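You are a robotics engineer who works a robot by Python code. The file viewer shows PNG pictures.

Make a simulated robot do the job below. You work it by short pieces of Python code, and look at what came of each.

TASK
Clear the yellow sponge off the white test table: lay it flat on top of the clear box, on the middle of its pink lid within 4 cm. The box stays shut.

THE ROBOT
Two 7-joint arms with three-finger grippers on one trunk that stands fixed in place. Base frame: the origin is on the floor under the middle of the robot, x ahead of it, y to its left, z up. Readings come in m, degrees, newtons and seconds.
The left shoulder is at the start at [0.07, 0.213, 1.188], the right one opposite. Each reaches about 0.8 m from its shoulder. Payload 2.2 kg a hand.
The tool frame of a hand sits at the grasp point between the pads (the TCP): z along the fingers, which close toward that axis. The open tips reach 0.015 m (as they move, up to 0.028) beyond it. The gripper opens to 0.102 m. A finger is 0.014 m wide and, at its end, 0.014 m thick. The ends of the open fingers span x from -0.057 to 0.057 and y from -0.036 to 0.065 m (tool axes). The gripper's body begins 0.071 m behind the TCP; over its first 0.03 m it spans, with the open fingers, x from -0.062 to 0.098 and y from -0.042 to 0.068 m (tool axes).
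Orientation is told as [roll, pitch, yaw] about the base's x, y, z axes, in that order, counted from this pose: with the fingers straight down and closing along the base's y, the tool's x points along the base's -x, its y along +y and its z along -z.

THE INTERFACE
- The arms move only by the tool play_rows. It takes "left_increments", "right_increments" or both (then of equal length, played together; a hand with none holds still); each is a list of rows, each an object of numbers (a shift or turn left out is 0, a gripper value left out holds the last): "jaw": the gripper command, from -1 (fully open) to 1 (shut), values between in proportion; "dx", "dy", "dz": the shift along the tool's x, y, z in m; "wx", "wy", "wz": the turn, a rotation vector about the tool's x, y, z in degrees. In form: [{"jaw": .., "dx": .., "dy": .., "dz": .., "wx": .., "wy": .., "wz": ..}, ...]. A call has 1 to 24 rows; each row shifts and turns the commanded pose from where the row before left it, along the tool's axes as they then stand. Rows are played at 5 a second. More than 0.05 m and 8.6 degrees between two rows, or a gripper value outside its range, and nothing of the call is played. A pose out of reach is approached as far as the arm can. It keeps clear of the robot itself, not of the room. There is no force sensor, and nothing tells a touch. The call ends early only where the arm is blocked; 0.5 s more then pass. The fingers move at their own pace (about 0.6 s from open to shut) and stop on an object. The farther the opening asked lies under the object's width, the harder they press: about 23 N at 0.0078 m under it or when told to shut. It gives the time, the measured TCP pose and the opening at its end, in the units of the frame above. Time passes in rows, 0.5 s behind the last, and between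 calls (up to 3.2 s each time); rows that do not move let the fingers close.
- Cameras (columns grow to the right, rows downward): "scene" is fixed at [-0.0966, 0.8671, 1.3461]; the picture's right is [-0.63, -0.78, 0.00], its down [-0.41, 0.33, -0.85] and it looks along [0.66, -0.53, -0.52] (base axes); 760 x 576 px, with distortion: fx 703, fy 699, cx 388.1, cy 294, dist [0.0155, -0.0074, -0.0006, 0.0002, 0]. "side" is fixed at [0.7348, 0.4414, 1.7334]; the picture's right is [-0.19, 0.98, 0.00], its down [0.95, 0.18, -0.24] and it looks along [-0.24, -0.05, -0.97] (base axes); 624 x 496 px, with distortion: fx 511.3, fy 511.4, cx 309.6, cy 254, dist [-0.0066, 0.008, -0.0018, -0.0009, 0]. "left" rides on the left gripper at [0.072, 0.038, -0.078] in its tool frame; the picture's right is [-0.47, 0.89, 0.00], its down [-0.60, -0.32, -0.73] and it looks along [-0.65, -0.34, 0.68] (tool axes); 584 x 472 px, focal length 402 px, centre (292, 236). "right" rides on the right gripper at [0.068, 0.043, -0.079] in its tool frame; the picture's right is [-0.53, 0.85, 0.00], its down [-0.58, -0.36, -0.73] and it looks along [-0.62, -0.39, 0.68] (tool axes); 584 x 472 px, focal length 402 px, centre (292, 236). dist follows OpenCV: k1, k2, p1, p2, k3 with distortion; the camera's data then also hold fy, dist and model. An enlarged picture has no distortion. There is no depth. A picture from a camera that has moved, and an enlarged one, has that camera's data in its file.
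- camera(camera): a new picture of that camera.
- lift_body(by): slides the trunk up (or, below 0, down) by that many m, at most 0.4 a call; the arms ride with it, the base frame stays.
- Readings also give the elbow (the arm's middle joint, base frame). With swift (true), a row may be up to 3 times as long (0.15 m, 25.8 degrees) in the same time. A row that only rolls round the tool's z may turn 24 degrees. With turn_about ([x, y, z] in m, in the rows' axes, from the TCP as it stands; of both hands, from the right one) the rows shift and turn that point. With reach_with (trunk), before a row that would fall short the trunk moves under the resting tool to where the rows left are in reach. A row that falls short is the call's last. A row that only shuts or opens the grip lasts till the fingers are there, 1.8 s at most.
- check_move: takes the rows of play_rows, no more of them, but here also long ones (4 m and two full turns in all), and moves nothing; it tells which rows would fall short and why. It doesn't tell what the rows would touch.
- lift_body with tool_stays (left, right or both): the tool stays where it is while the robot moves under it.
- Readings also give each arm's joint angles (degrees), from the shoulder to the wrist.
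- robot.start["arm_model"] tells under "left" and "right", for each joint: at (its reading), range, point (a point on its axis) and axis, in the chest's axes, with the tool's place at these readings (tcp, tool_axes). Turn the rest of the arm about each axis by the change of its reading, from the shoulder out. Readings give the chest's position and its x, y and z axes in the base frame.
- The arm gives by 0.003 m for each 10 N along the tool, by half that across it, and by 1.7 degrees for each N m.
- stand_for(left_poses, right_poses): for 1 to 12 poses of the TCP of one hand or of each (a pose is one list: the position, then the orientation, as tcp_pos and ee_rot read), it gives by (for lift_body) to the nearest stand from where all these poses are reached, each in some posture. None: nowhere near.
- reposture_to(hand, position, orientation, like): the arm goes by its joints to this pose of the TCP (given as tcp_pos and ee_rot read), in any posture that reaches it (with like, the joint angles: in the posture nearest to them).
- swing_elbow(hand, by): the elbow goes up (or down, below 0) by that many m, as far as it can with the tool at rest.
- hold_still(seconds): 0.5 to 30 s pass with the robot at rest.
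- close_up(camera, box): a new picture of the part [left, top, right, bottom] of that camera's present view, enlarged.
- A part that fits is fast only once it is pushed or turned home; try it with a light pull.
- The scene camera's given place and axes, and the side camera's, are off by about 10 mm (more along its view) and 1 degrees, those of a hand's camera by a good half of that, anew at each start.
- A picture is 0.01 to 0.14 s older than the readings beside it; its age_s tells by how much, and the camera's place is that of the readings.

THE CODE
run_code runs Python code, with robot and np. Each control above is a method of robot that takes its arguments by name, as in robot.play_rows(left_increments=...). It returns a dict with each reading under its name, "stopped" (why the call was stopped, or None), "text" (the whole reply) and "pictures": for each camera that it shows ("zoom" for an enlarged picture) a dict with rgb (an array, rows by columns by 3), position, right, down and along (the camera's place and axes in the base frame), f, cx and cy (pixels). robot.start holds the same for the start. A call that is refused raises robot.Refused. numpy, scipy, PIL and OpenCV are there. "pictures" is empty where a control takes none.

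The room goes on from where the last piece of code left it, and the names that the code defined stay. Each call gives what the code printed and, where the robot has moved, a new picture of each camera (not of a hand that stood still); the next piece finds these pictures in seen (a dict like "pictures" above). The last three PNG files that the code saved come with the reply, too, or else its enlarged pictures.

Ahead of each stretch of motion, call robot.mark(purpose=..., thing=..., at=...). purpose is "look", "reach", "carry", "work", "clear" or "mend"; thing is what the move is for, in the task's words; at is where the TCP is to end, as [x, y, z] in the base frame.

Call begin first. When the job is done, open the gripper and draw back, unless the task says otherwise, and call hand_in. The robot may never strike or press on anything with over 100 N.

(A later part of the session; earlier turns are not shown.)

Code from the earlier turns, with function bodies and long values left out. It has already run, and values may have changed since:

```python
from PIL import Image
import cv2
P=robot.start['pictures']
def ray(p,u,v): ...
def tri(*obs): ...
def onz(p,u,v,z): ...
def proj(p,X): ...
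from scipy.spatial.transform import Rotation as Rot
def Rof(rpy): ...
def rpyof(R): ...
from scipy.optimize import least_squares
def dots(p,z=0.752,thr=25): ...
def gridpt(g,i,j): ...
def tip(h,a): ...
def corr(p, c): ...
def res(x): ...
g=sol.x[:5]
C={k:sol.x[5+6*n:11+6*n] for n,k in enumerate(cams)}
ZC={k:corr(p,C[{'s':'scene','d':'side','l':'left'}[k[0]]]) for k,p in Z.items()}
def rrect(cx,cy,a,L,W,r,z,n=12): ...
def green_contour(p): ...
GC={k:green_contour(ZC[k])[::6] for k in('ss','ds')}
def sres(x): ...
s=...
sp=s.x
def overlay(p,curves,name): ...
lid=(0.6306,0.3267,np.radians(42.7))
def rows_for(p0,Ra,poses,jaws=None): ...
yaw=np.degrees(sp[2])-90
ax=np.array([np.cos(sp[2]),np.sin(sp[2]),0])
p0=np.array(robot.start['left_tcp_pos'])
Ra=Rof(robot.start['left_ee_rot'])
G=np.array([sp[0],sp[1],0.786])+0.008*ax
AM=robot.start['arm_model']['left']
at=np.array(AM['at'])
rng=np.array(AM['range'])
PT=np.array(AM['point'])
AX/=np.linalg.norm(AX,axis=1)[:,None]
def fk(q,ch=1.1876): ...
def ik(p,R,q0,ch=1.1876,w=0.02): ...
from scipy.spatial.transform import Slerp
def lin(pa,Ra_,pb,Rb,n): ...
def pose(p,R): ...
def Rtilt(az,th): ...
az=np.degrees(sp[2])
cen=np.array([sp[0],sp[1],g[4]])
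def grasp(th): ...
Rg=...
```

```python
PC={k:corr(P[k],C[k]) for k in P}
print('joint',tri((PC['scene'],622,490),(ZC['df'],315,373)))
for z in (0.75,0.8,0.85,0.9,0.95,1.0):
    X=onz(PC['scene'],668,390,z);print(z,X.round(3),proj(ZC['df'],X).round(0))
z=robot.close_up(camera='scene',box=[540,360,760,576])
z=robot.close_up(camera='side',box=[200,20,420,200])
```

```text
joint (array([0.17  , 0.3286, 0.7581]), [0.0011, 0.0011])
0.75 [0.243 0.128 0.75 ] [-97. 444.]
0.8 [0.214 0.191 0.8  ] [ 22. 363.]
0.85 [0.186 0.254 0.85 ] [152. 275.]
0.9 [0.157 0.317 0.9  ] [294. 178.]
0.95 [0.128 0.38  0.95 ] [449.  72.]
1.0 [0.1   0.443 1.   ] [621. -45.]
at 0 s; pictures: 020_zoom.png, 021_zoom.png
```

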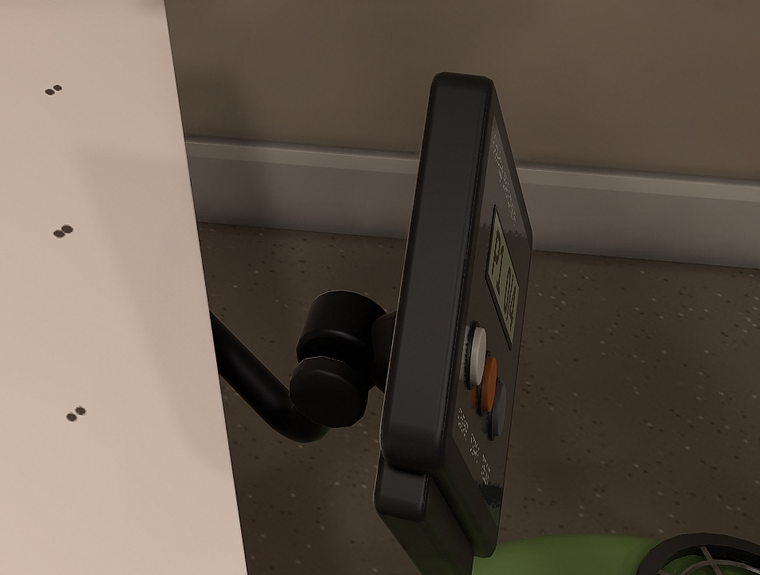

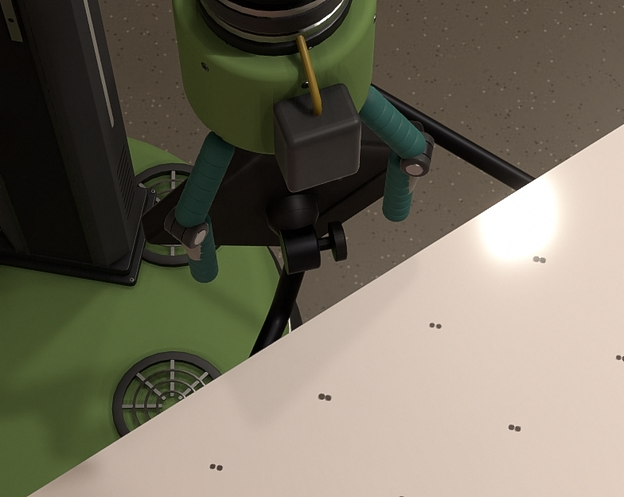

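```python
def smooth(pts,Ra_,Rb,n,rot_end=1.0):
    # Bezier path through control points, eased along its length
    pts=np.array(pts,float);ts=np.linspace(0,1,400)
    from math import comb
    m=len(pts)-1
    B=sum(comb(m,k)*((1-ts)**(m-k)*ts**k)[:,None]*pts[k] for k in range(m+1))
    sL=np.r_[0,np.cumsum(np.linalg.norm(np.diff(B,axis=0),axis=1))];sL/=sL[-1]
    sl=Slerp([0,1],Rot.from_matrix([Ra_,Rb]));out=[]
    for t in np.linspace(0,1,n+1)[1:]:
        e=(1-np.cos(np.pi*t))/2
        out.append((np.array([np.interp(e,sL,B[:,k]) for k in range(3)]),sl(min(1,e/rot_end)).as_matrix()))
    return out
def mx(rows): return max(np.linalg.norm([r['dx'],r['dy'],r['dz']]) for r in rows),max(np.linalg.norm([r['wx'],r['wy'],r['wz']]) for r in rows)
Gp,Rg=grasp(35)
pre=Gp+[0,0,0.055]-0.015*ax
poses=smooth([p0,pre+[-0.02,-0.03,0.10],pre],Ra,Rg,17)
rows=rows_for(p0,Ra,poses);print(mx(rows))
t=robot.check_move(left_increments=rows)['text'];print(t)
if 'every row' in t:
    robot.mark(purpose='reach',thing='yellow sponge',at=[float(v) for v in Gp])
    r1=robot.play_rows(left_increments=rows);print(r1['text']);print(pre,rpyof(Rg))
```

```text
(np.float64(0.042409917776730616), np.float64(6.800975431990485))
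every row is in reach
time: 4.0
left_tcp_pos: [0.4381, 0.7059, 0.8515]
left_ee_rot: [35.0, 0.0, -65.8]
left_finger_gap: 0.1002
left_joint angles: [24.2, 81.6, -47.5, 57.8, 100.6, -31.5, -97.4]
left_elbow: [0.1112, 0.5086, 1.1356]
right_tcp_pos: [0.4114, 0.0387, 1.1226]
right_ee_rot: [0.0, 0.0, 0.0]
right_finger_gap: 0.0996
right_joint angles: [109.3, 8.9, -84.8, 90.4, -70.7, 97.7, -96.3]
right_elbow: [0.3556, -0.2314, 1.2878]
left joints allow a turn about the tool's z of: [70.0, -270.0]
trunk travel left (down, up): [-0.725, 0.215]
chest position: [0.0008, 0.0, 1.1869]
chest axes: [[1.0, 0.0, 0.0], [0.0, 1.0, 0.0], [0.0, 0.0, 1.0]]
[0.4366986  0.70615611 0.85092256] [ 35.           0.         -65.80026414]
at 4 s; pictures: scene, left, side
```

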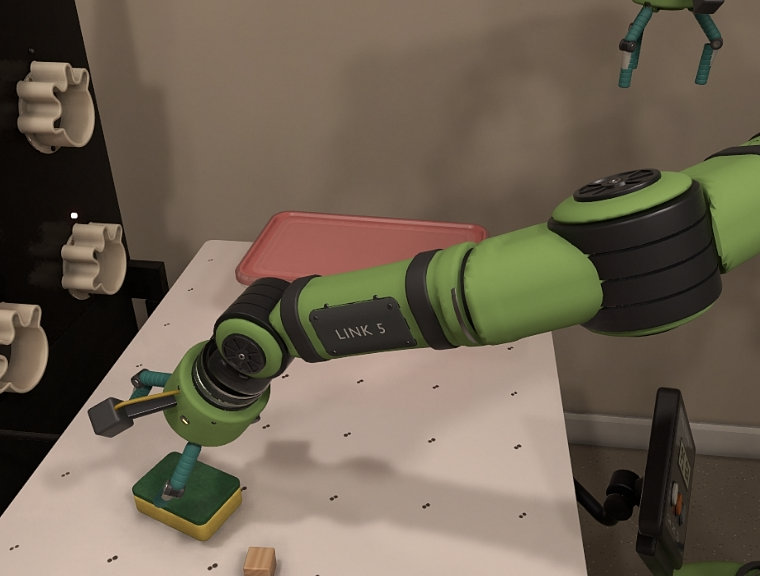

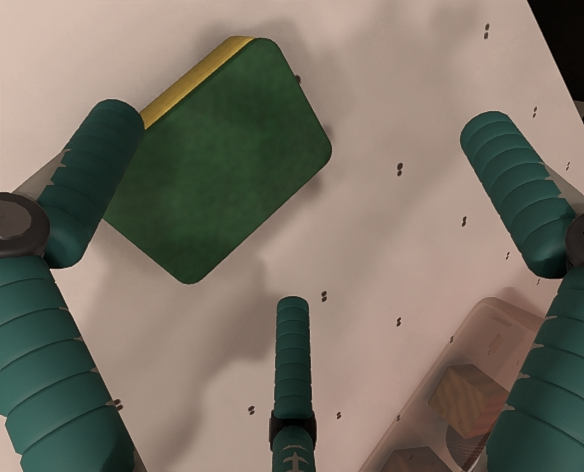

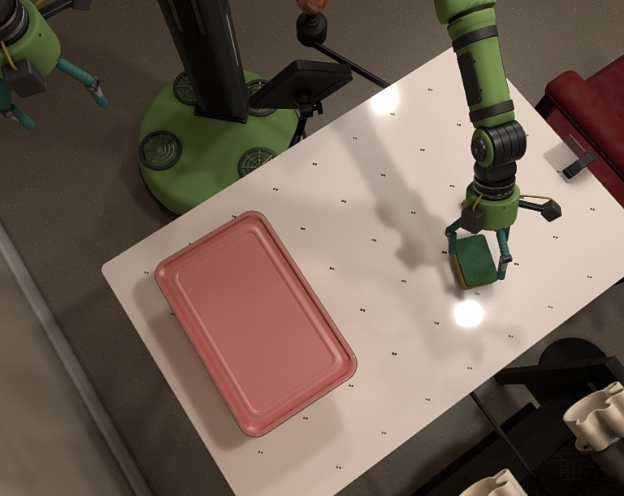

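```python
L1=corr(seen['left'],C['left'])
overlay(L1,[rrect(*sp[:7]),rrect(*sp[:6],g[4])]+[rrect(*gridpt(g,i,j)[:2],0,0.004,0.004,0.002,g[4]) for i in range(0,5) for j in range(0,4)],'o1.png')
gc=green_contour(L1)
print(tri((L1,190,287),(ZC['ds'],226,232)),tri((L1,335,153),(ZC['ds'],280,413)),tri((L1,268,33),(ZC['ds'],407,381)))
for uv in [(190,287),(335,153),(268,33)]: print(onz(L1,*uv,sp[6]).round(4))
print(rrect(*sp[:5],0.0,sp[6],n=1).round(4))
z=robot.close_up(camera='side',box=[240,0,400,127])
Image.fromarray(z['pictures']['zoom']['rgb']).save('o2.png')
```

```text
(array([0.4092, 0.6593, 0.7877]), [0.0006, 0.0006]) (array([0.4955, 0.6964, 0.7857]), [0.0006, 0.0006]) (array([0.4682, 0.7549, 0.7877]), [0.0001, 0.0001])
[0.4097 0.6596 0.7877]
[0.4945 0.6978 0.7877]
[0.4681 0.7548 0.7877]
[[0.4682 0.7552 0.7877]
 [0.383  0.7169 0.7877]
 [0.4091 0.6589 0.7877]
 [0.4943 0.6972 0.7877]]
at 4 s; pictures: o1.png, o2.png
```

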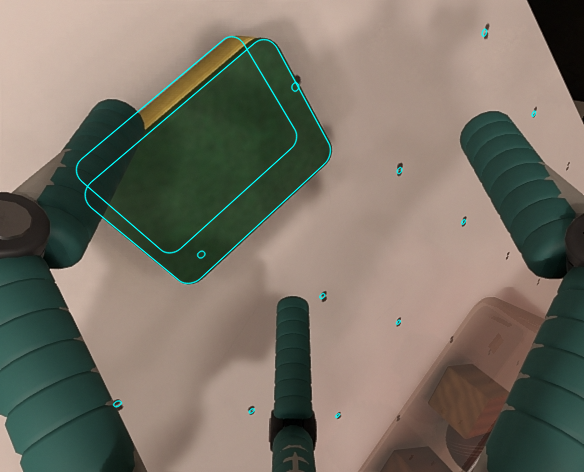

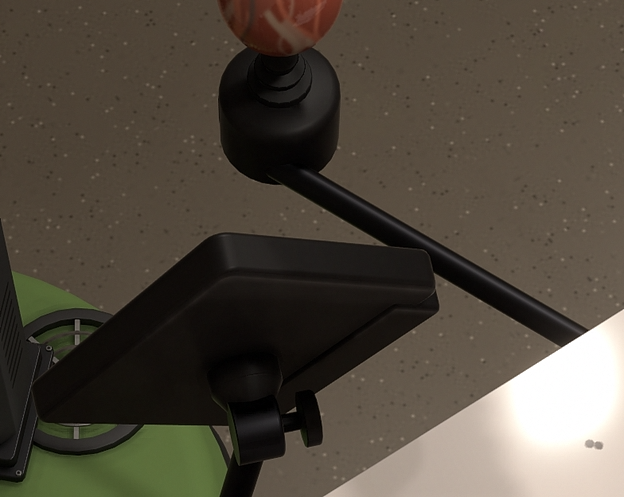

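```python
pm=np.array(r1['left_tcp_pos'])
poses=smooth([pm,Gp],Rg,Rg,5)
rows=rows_for(pm,Rg,poses)+[{'dx':0.0},{'jaw':-0.35}]
robot.mark(purpose='reach',thing='yellow sponge',at=[float(v) for v in Gp])
r2=robot.play_rows(left_increments=rows);print(r2['text']);print(Gp)
z=robot.close_up(camera='scene',box=[90,400,300,576])
z=robot.close_up(camera='side',box=[420,180,550,310])
```

```text
time: 6.0
left_tcp_pos: [0.4497, 0.712, 0.7968]
left_ee_rot: [35.0, 0.0, -65.8]
left_finger_gap: 0.0675
left_joint angles: [28.8, 68.2, -44.3, 39.4, 101.2, -33.2, -111.6]
left_elbow: [0.1515, 0.4883, 1.0807]
right_tcp_pos: [0.4112, 0.0384, 1.1226]
right_ee_rot: [0.0, 0.0, 0.0]
right_finger_gap: 0.0996
right_joint angles: [109.3, 8.9, -84.8, 90.4, -70.7, 97.7, -96.3]
right_elbow: [0.3556, -0.2314, 1.2878]
left joints allow a turn about the tool's z of: [60.0, -290.0]
trunk travel left (down, up): [-0.725, 0.215]
chest position: [0.0006, -0.0003, 1.1869]
chest axes: [[1.0, 0.0, 0.0002], [0.0, 1.0, 0.0002], [-0.0002, -0.0002, 1.0]]
[0.45038043 0.71230489 0.79592256]
at 6 s; pictures: scene, left, side, 027_zoom.png, 028_zoom.png
```

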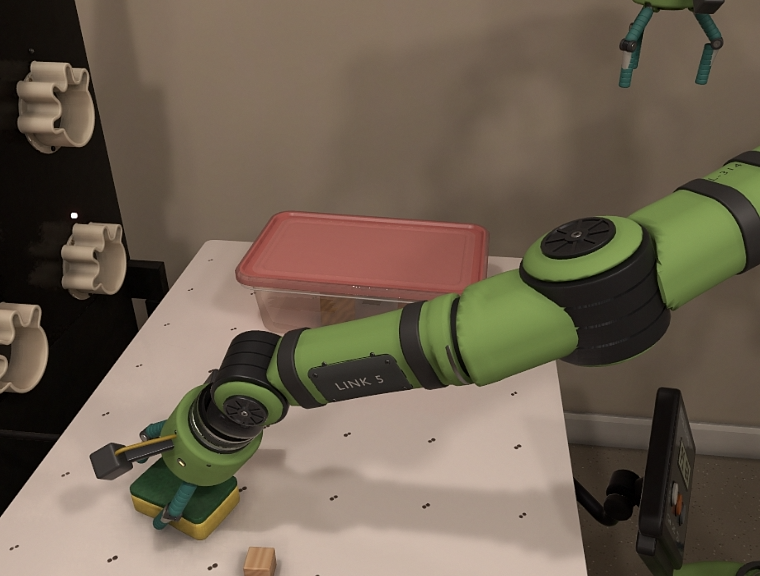

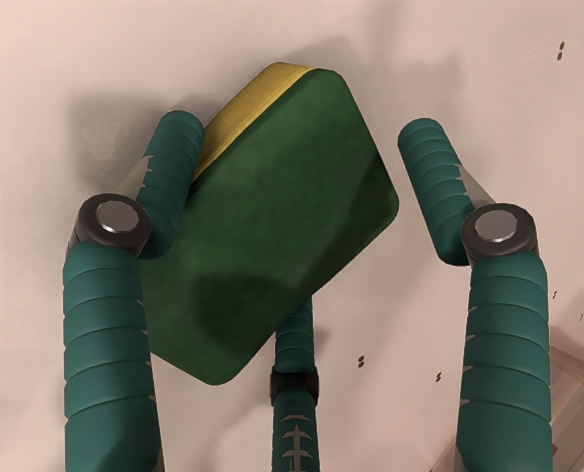

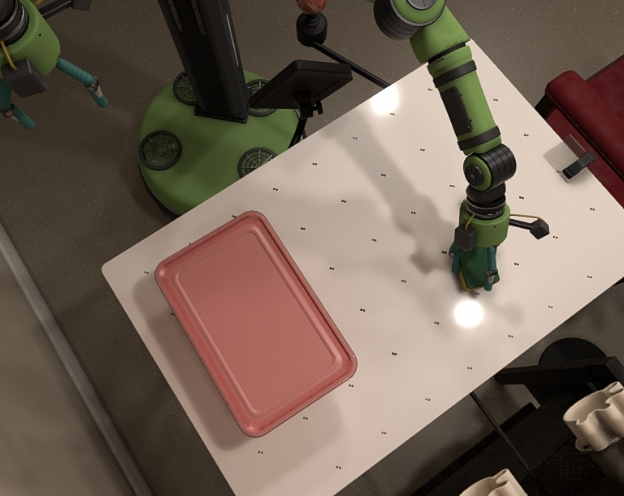

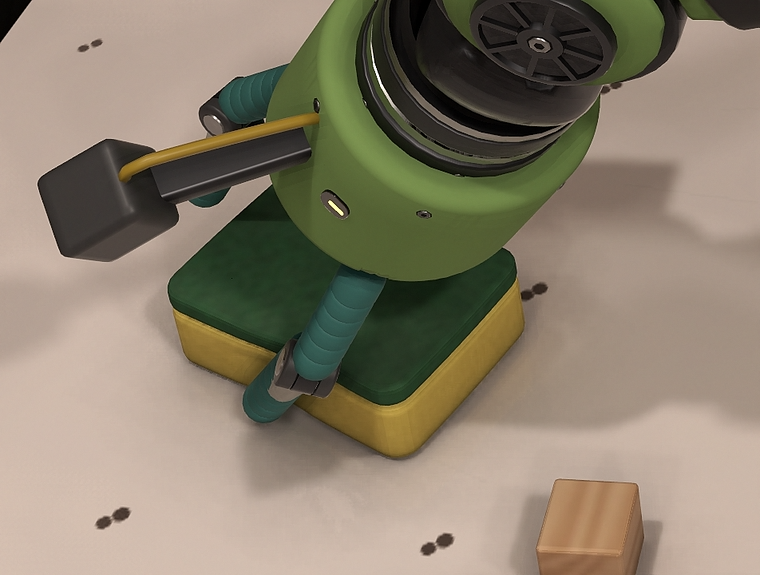

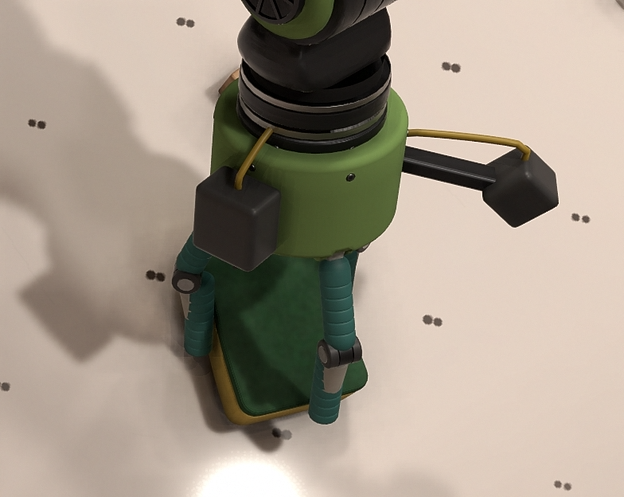

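```python
L2=corr(seen['left'],C['left'])
zs=corr(robot.close_up(camera='scene',box=[120,460,260,566])['pictures']['zoom'],C['scene'])
zd=corr(robot.close_up(camera='side',box=[435,235,515,305])['pictures']['zoom'],C['side'])
zl=corr(robot.close_up(camera='left',box=[100,40,460,400])['pictures']['zoom'],C['left'])
pm=np.array(r2['left_tcp_pos']);Rm=Rof(r2['left_ee_rot'])
for uv in [(218,392),(402,210),(335,62)]: print(onz(L2,*uv,sp[6]).round(4))
def circ(a,r,z,rad=0.007):
    t=np.linspace(0,2*np.pi,24);c=np.array([r*np.cos(np.radians(a)),r*np.sin(np.radians(a)),z])
    return (c+np.c_[rad*np.cos(t),rad*np.sin(t),0*t])@Rm.T+pm
cs=[circ(a,0.0408,0.024) for a in (90,210,330)]
for p,n in((zs,'o1.png'),(zd,'o2.png'),(zl,'o3.png')): overlay(p,cs+[rrect(*sp[:7])],n)
print(r2['left_finger_gap'])
```

```text
[0.413  0.6582 0.7877]
[0.4993 0.6983 0.7877]
[0.4729 0.7566 0.7877]
0.0675
at 6 s; pictures: o1.png, o2.png, o3.png
```

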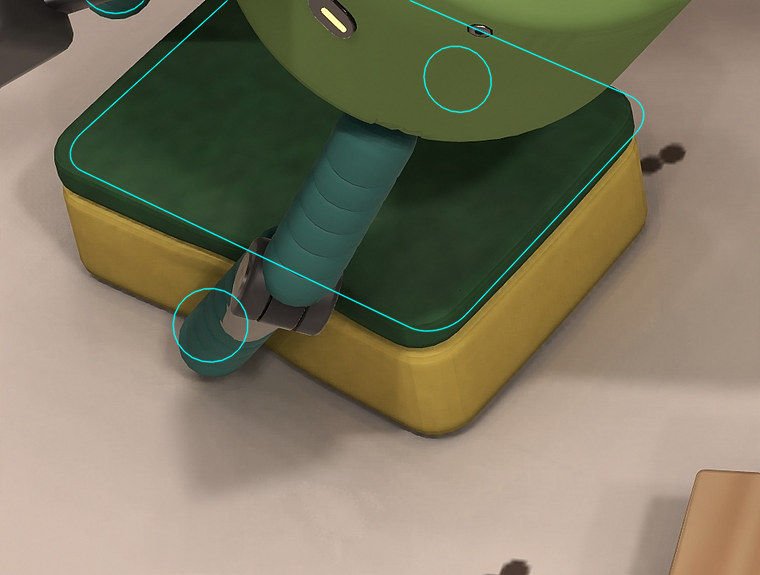

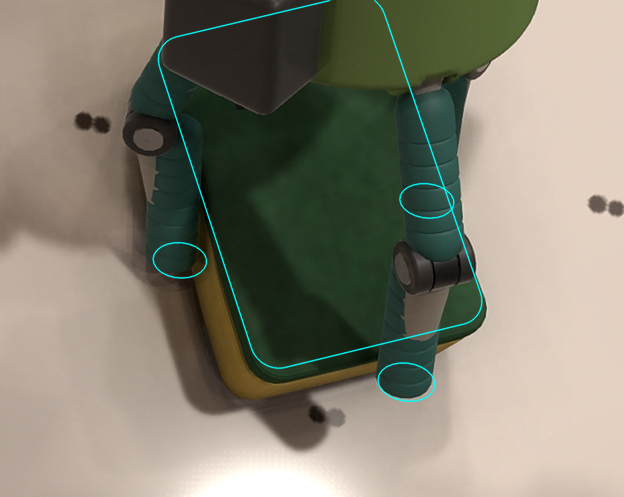

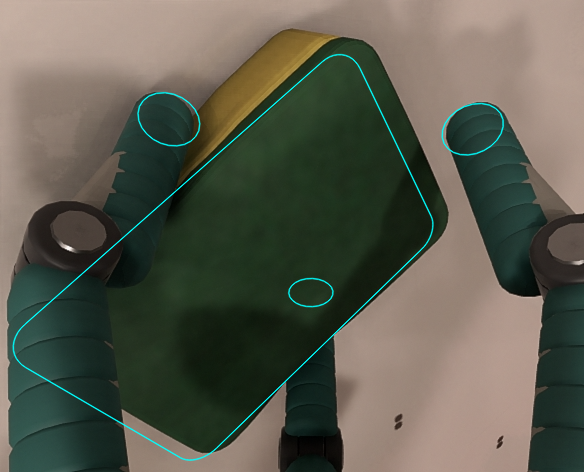

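```python
spc=np.array([0.4430,0.7075,g[4]])
off=pm-spc
lidc=np.array([0.6306,0.3267,0.859])
Pl=lidc+off
above=Pl+[0,0,0.025]
poses=smooth([pm,pm+[0,0,0.19],Pl+[-0.04,0.08,0.13],above],Rg,Rg,20)
nrm=np.array([-0.678,0.735,0])
for p,_ in poses: print((p-off).round(3),round(float((p-off-lidc)@nrm)-0.108-0.055,3))
rows=rows_for(pm,Rg,poses);print(mx(rows))
t=robot.check_move(left_increments=rows)['text'];print(t)
if 'every row' in t:
    robot.mark(purpose='carry',thing='yellow sponge',at=[float(v) for v in Pl])
    r3=robot.play_rows(left_increments=rows);print(r3['text']);print(above)
```

```text
[0.443 0.707 0.76 ] 0.244
[0.443 0.707 0.769] 0.244
[0.444 0.705 0.785] 0.241
[0.447 0.7   0.806] 0.236
[0.452 0.69  0.831] 0.225
[0.46  0.673 0.856] 0.207
[0.472 0.649 0.88 ] 0.182
[0.486 0.62  0.901] 0.151
[0.502 0.587 0.918] 0.116
[0.52  0.551 0.93 ] 0.077
[0.538 0.515 0.937] 0.038
[0.556 0.478 0.94 ] -0.001
[0.573 0.444 0.939] -0.038
[0.588 0.412 0.933] -0.071
[0.602 0.385 0.925] -0.101
[0.613 0.363 0.915] -0.124
[0.621 0.346 0.903] -0.142
[0.627 0.335 0.893] -0.154
[0.63  0.329 0.886] -0.161
[0.631 0.327 0.884] -0.163
(np.float64(0.041559154296383315), np.float64(4.4874513232365075e-15))
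every row is in reach
time: 10.4
left_tcp_pos: [0.6385, 0.3307, 0.9231]
left_ee_rot: [35.0, 0.0, -65.8]
left_finger_gap: 0.0675
left_joint angles: [54.6, 42.4, -51.2, 84.0, 34.5, -78.7, -34.7]
left_elbow: [0.2739, 0.3986, 1.065]
right_tcp_pos: [0.4114, 0.0386, 1.1225]
right_ee_rot: [0.0, 0.0, 0.0]
right_finger_gap: 0.0996
right_joint angles: [109.0, 8.9, -85.0, 90.7, -71.0, 97.4, -96.2]
right_elbow: [0.3547, -0.2319, 1.289]
left joints allow a turn about the tool's z of: [150.0, -270.0]
trunk travel left (down, up): [-0.725, 0.215]
chest position: [0.0004, -0.0008, 1.1884]
chest axes: [[1.0, 0.0, -0.0001], [0.0, 1.0, 0.0001], [0.0001, -0.0001, 1.0]]
[0.6373     0.3312     0.92433662]
at 10 s; pictures: scene, left, side
```

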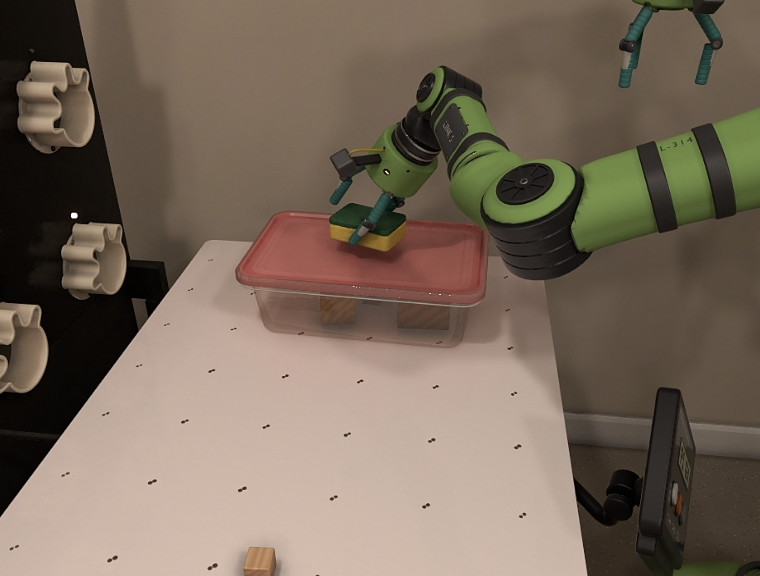

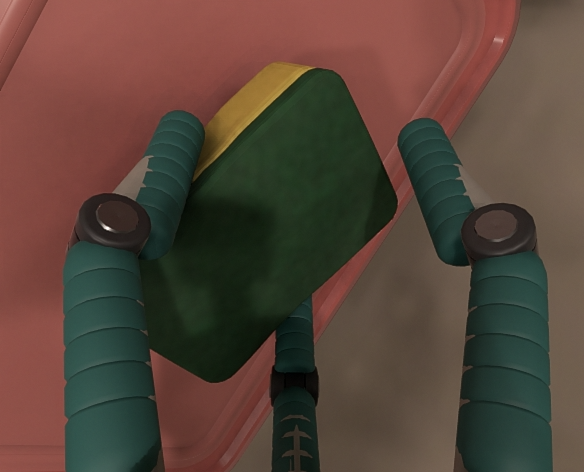

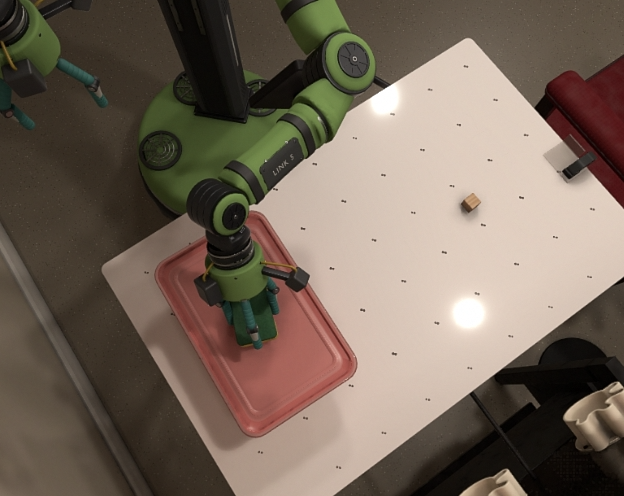

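```python
L3=corr(seen['left'],C['left'])
def dense(c,k=1): return c
im=L3['rgb'].astype(float);im=np.clip((im-im.mean((0,1)))*2.2+128,0,255).astype(np.uint8)
Lc=dict(L3,rgb=im)
Image.fromarray(cv2.resize(im,None,fx=2,fy=2,interpolation=cv2.INTER_CUBIC)).save('o1.png')
L3b=dict(L3,rgb=cv2.resize(im,None,fx=2,fy=2,interpolation=cv2.INTER_CUBIC),f=L3['f']*2,cx=L3['cx']*2,cy=L3['cy']*2)
def seg_overlay(p,curves,name):
    im=p['rgb'].copy()
    for c,col in curves:
        c=np.r_[c,c[:1]]
        for a,b in zip(c[:-1],c[1:]):
            for t in np.linspace(0,1,max(2,int(np.linalg.norm(b-a)/0.003))):
                X=a+(b-a)*t
                if (X-p['position'])@p['along']>0.02:
                    u,v=proj(p,X)
                    if abs(u)<5000 and abs(v)<5000: cv2.circle(im,(int(u),int(v)),1,col,-1)
    Image.fromarray(im).save(name)
seg_overlay(L3b,[(rrect(*lid,0.28,0.155,0.01,0.859),(0,255,255)),(rrect(*lid,0.28,0.155,0.01,0.853),(255,255,0))],'o2.png')
zs=corr(robot.close_up(camera='scene',box=[290,170,440,290])['pictures']['zoom'],C['scene'])
pm3=np.array(r3['left_tcp_pos']);c=pm3-off
overlay(zs,[rrect(c[0],c[1],*sp[2:6],c[2]),rrect(c[0],c[1],*sp[2:6],0.859)],'o3.png')
```

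```text
at 10 s; pictures: o1.png, o2.png, o3.png
```

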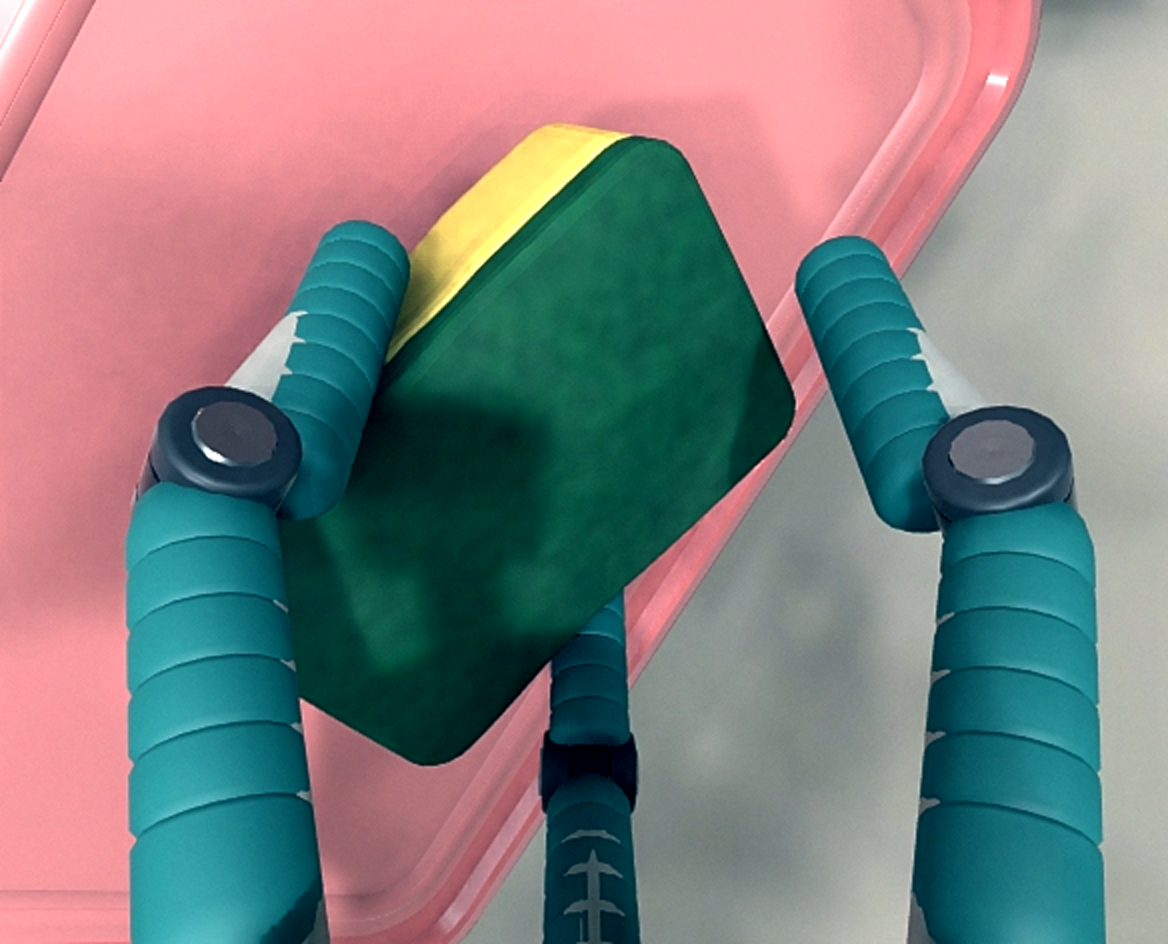

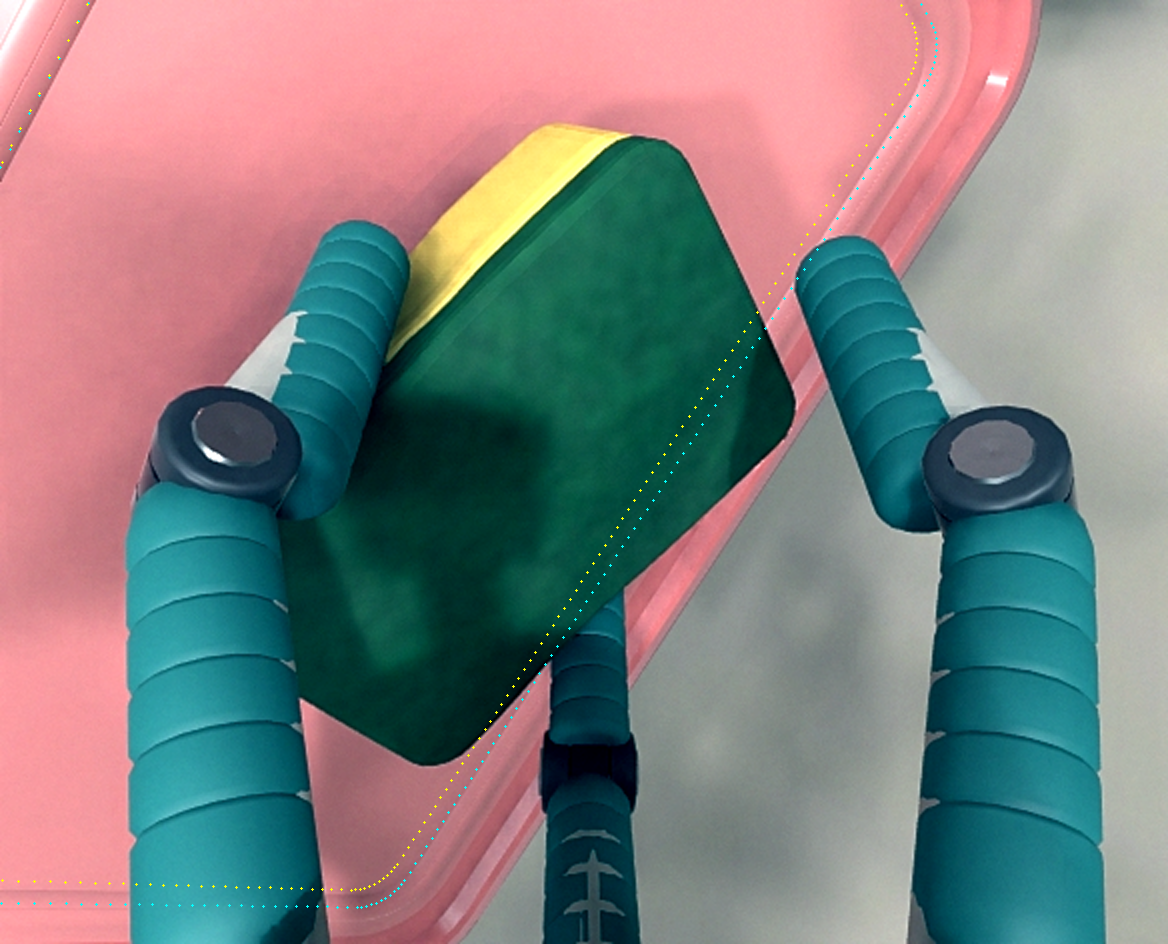

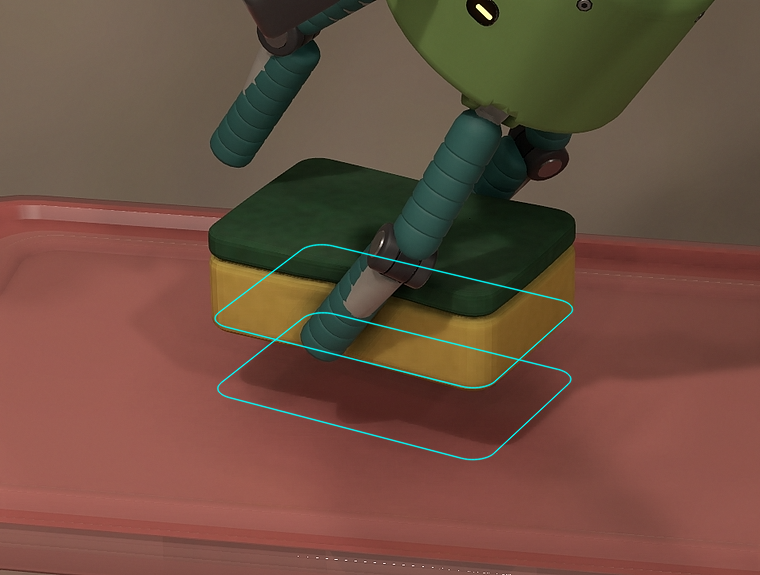

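```python
Pl=np.array([0.6376,0.3310,0.8975])
rows=rows_for(pm3,Rg,smooth([pm3,Pl],Rg,Rg,4))
robot.mark(purpose='carry',thing='yellow sponge',at=[float(v) for v in Pl])
r4=robot.play_rows(left_increments=rows);print(r4['text'])
z=robot.close_up(camera='scene',box=[290,170,440,290])
```

```text
time: 11.7
left_tcp_pos: [0.6351, 0.3324, 0.8998]
left_ee_rot: [35.0, 0.0, -65.7]
left_finger_gap: 0.0675
left_joint angles: [52.3, 41.9, -51.8, 82.6, 32.9, -75.7, -33.8]
left_elbow: [0.2688, 0.4009, 1.0596]
right_tcp_pos: [0.4111, 0.0386, 1.1227]
right_ee_rot: [0.0, 0.0, 0.0]
right_finger_gap: 0.0996
right_joint angles: [109.0, 9.0, -85.0, 90.7, -71.0, 97.4, -96.2]
right_elbow: [0.3547, -0.2319, 1.289]
left joints allow a turn about the tool's z of: [160.0, -270.0]
trunk travel left (down, up): [-0.725, 0.215]
chest position: [0.0001, -0.0008, 1.1884]
chest axes: [[1.0, 0.0, 0.0002], [0.0, 1.0, 0.0001], [-0.0002, -0.0001, 1.0]]
at 12 s; pictures: scene, left, side, 038_zoom.png
```

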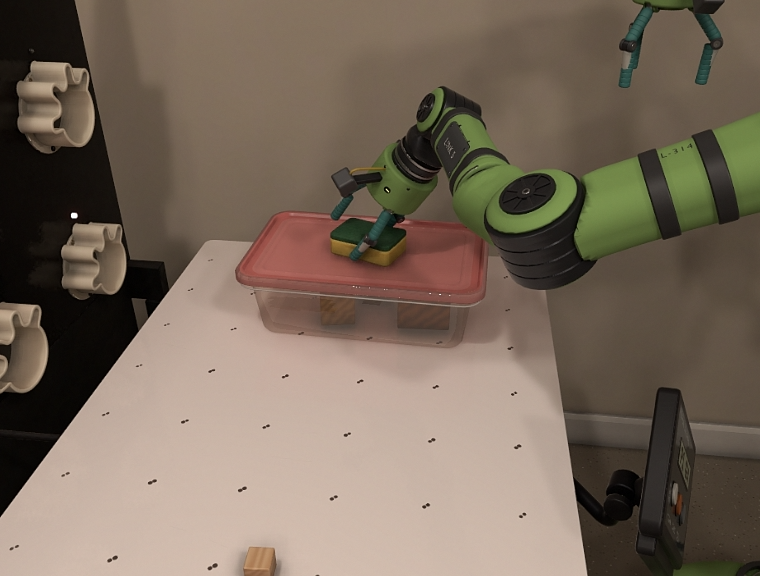

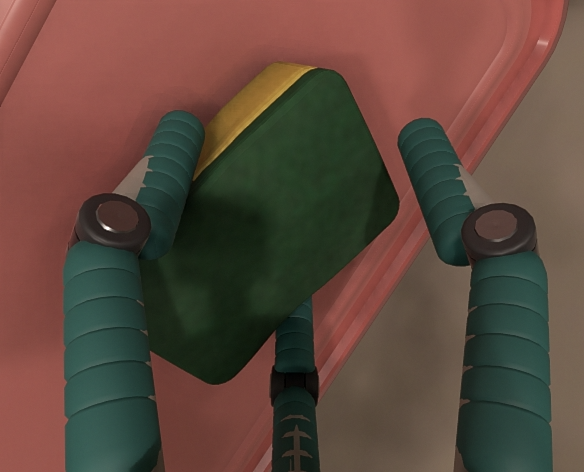

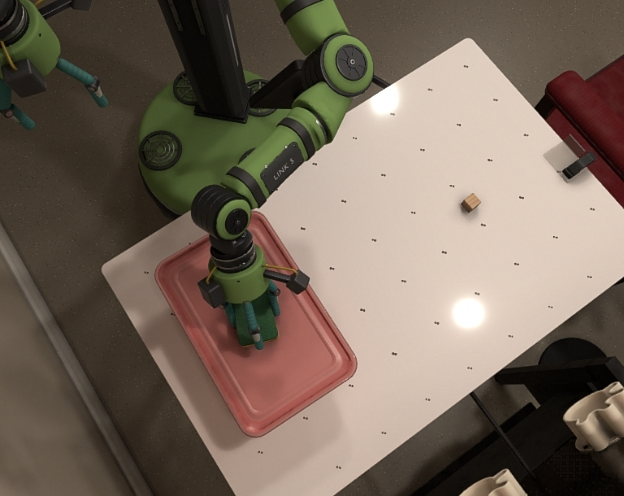

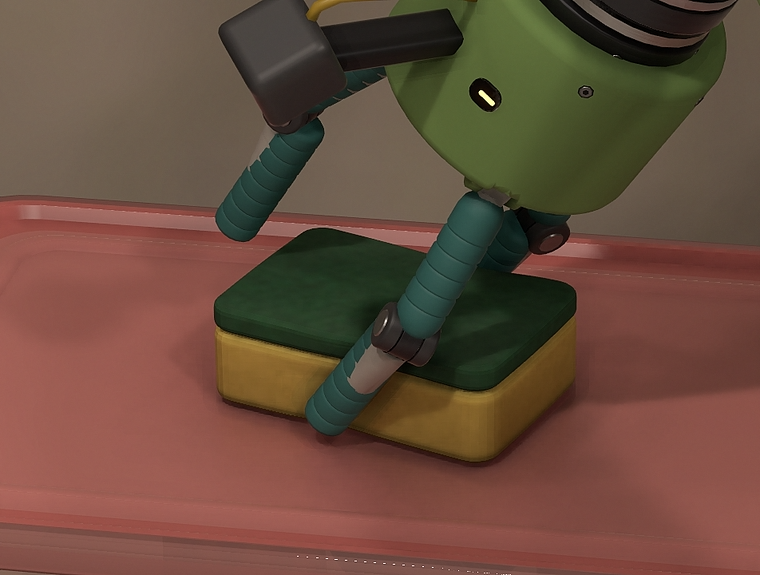

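```python
pm4=np.array(r4['left_tcp_pos'])
end=pm4+[0,0,0.13]-0.07*ax
rows=[{'jaw':-1.0}]+rows_for(pm4,Rg,smooth([pm4,pm4+[0,0,0.07]-0.015*ax,end],Rg,Rg,8))
t=robot.check_move(left_increments=rows)['text'];print(t,mx(rows[1:]))
if 'every row' in t:
    robot.mark(purpose='clear',thing='yellow sponge',at=[float(v) for v in end])
    r5=robot.play_rows(left_increments=rows);print(r5['text'])
    zs=corr(robot.close_up(camera='scene',box=[220,180,510,370])['pictures']['zoom'],C['scene'])
    zd=corr(robot.close_up(camera='side',box=[130,195,390,450])['pictures']['zoom'],C['side'])
```

```text
every row is in reach (np.float64(0.028581567733405894), np.float64(4.4874513232365075e-15))
time: 14.4
left_tcp_pos: [0.5727, 0.3039, 1.0266]
left_ee_rot: [35.0, 0.0, -65.7]
left_finger_gap: 0.0996
left_joint angles: [60.5, 48.9, -47.6, 106.7, 42.5, -99.1, -27.5]
left_elbow: [0.265, 0.4285, 1.0992]
right_tcp_pos: [0.4113, 0.0388, 1.1225]
right_ee_rot: [0.0, 0.0, 0.0]
right_finger_gap: 0.0996
right_joint angles: [109.2, 8.9, -84.8, 90.5, -70.8, 97.6, -96.3]
right_elbow: [0.3533, -0.2339, 1.2902]
left joints allow a turn about the tool's z of: [160.0, -270.0]
trunk travel left (down, up): [-0.725, 0.215]
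chest position: [-0.0005, 0.0005, 1.1879]
chest axes: [[1.0, 0.0, 0.0], [0.0, 1.0, 0.0], [0.0, 0.0, 1.0]]
at 14 s; pictures: scene, left, side, 042_zoom.png, 043_zoom.png
```

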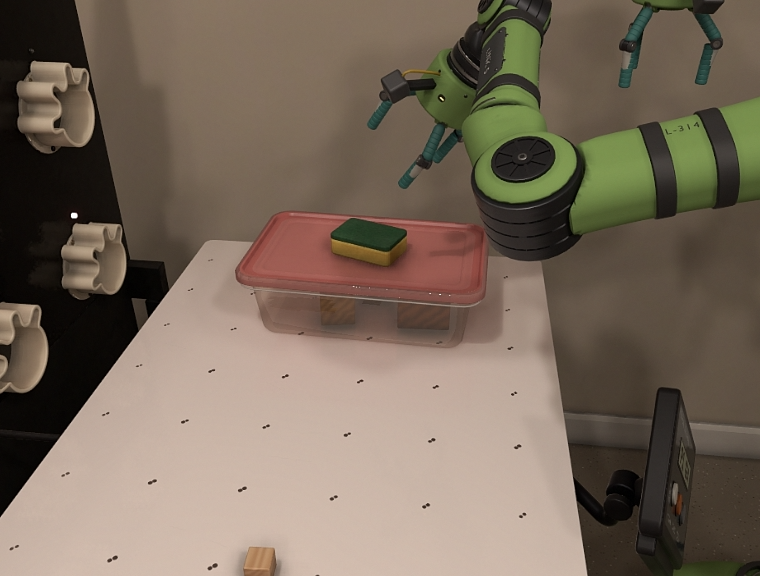

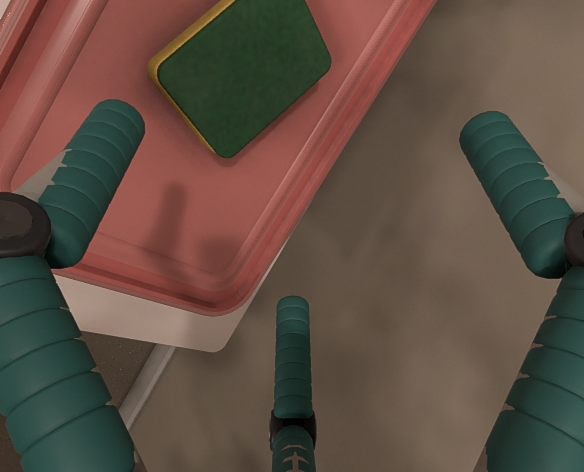

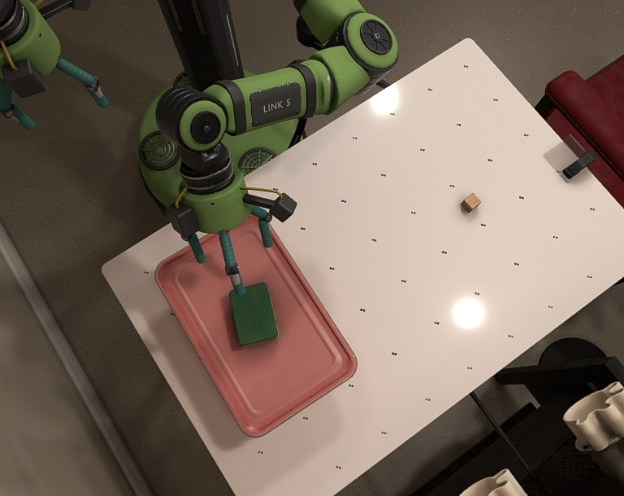

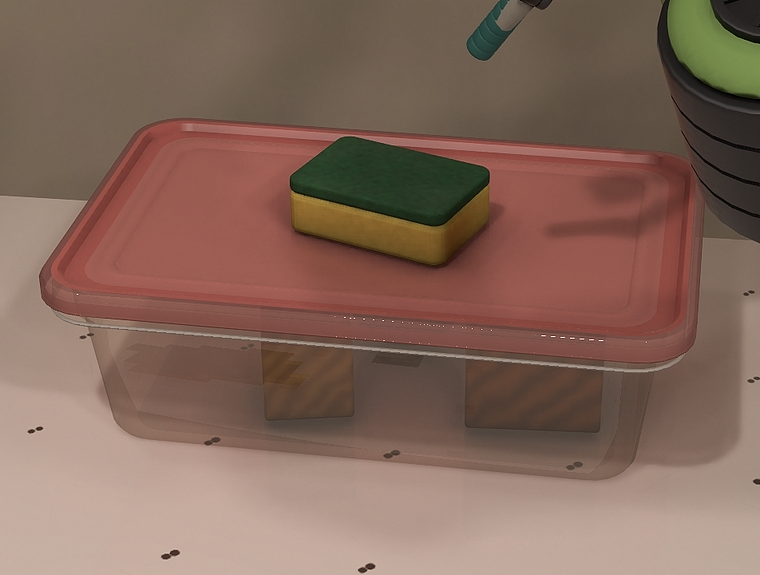

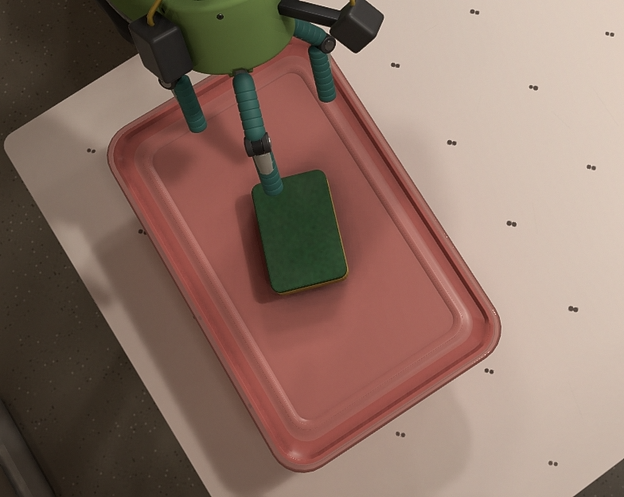

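```python
pts=[tri((zs,*a),(zd,*b)) for a,b in [((344,133),(273,294)),((493,171),(250,184)),((438,218),(326,167)),((286,183),(349,276))]]
for p in pts: print(p)
c=np.mean([p[0] for p in pts],0);print(c,np.linalg.norm(c[:2]-lidc[:2]))
```

```text
(array([0.6833, 0.3181, 0.8913]), [0.0002, 0.0002])
(array([0.5968, 0.2792, 0.89  ]), [0.0012, 0.0012])
(array([0.5702, 0.3395, 0.8912]), [0.0004, 0.0004])
(array([0.6567, 0.3765, 0.8881]), [0.0003, 0.0003])
[0.62675  0.328325 0.89015 ] 0.004178890402965854
at 14 s; pictures: none, as the robot has not moved
```

Request:
hand_in()

```text
Handed in.
```

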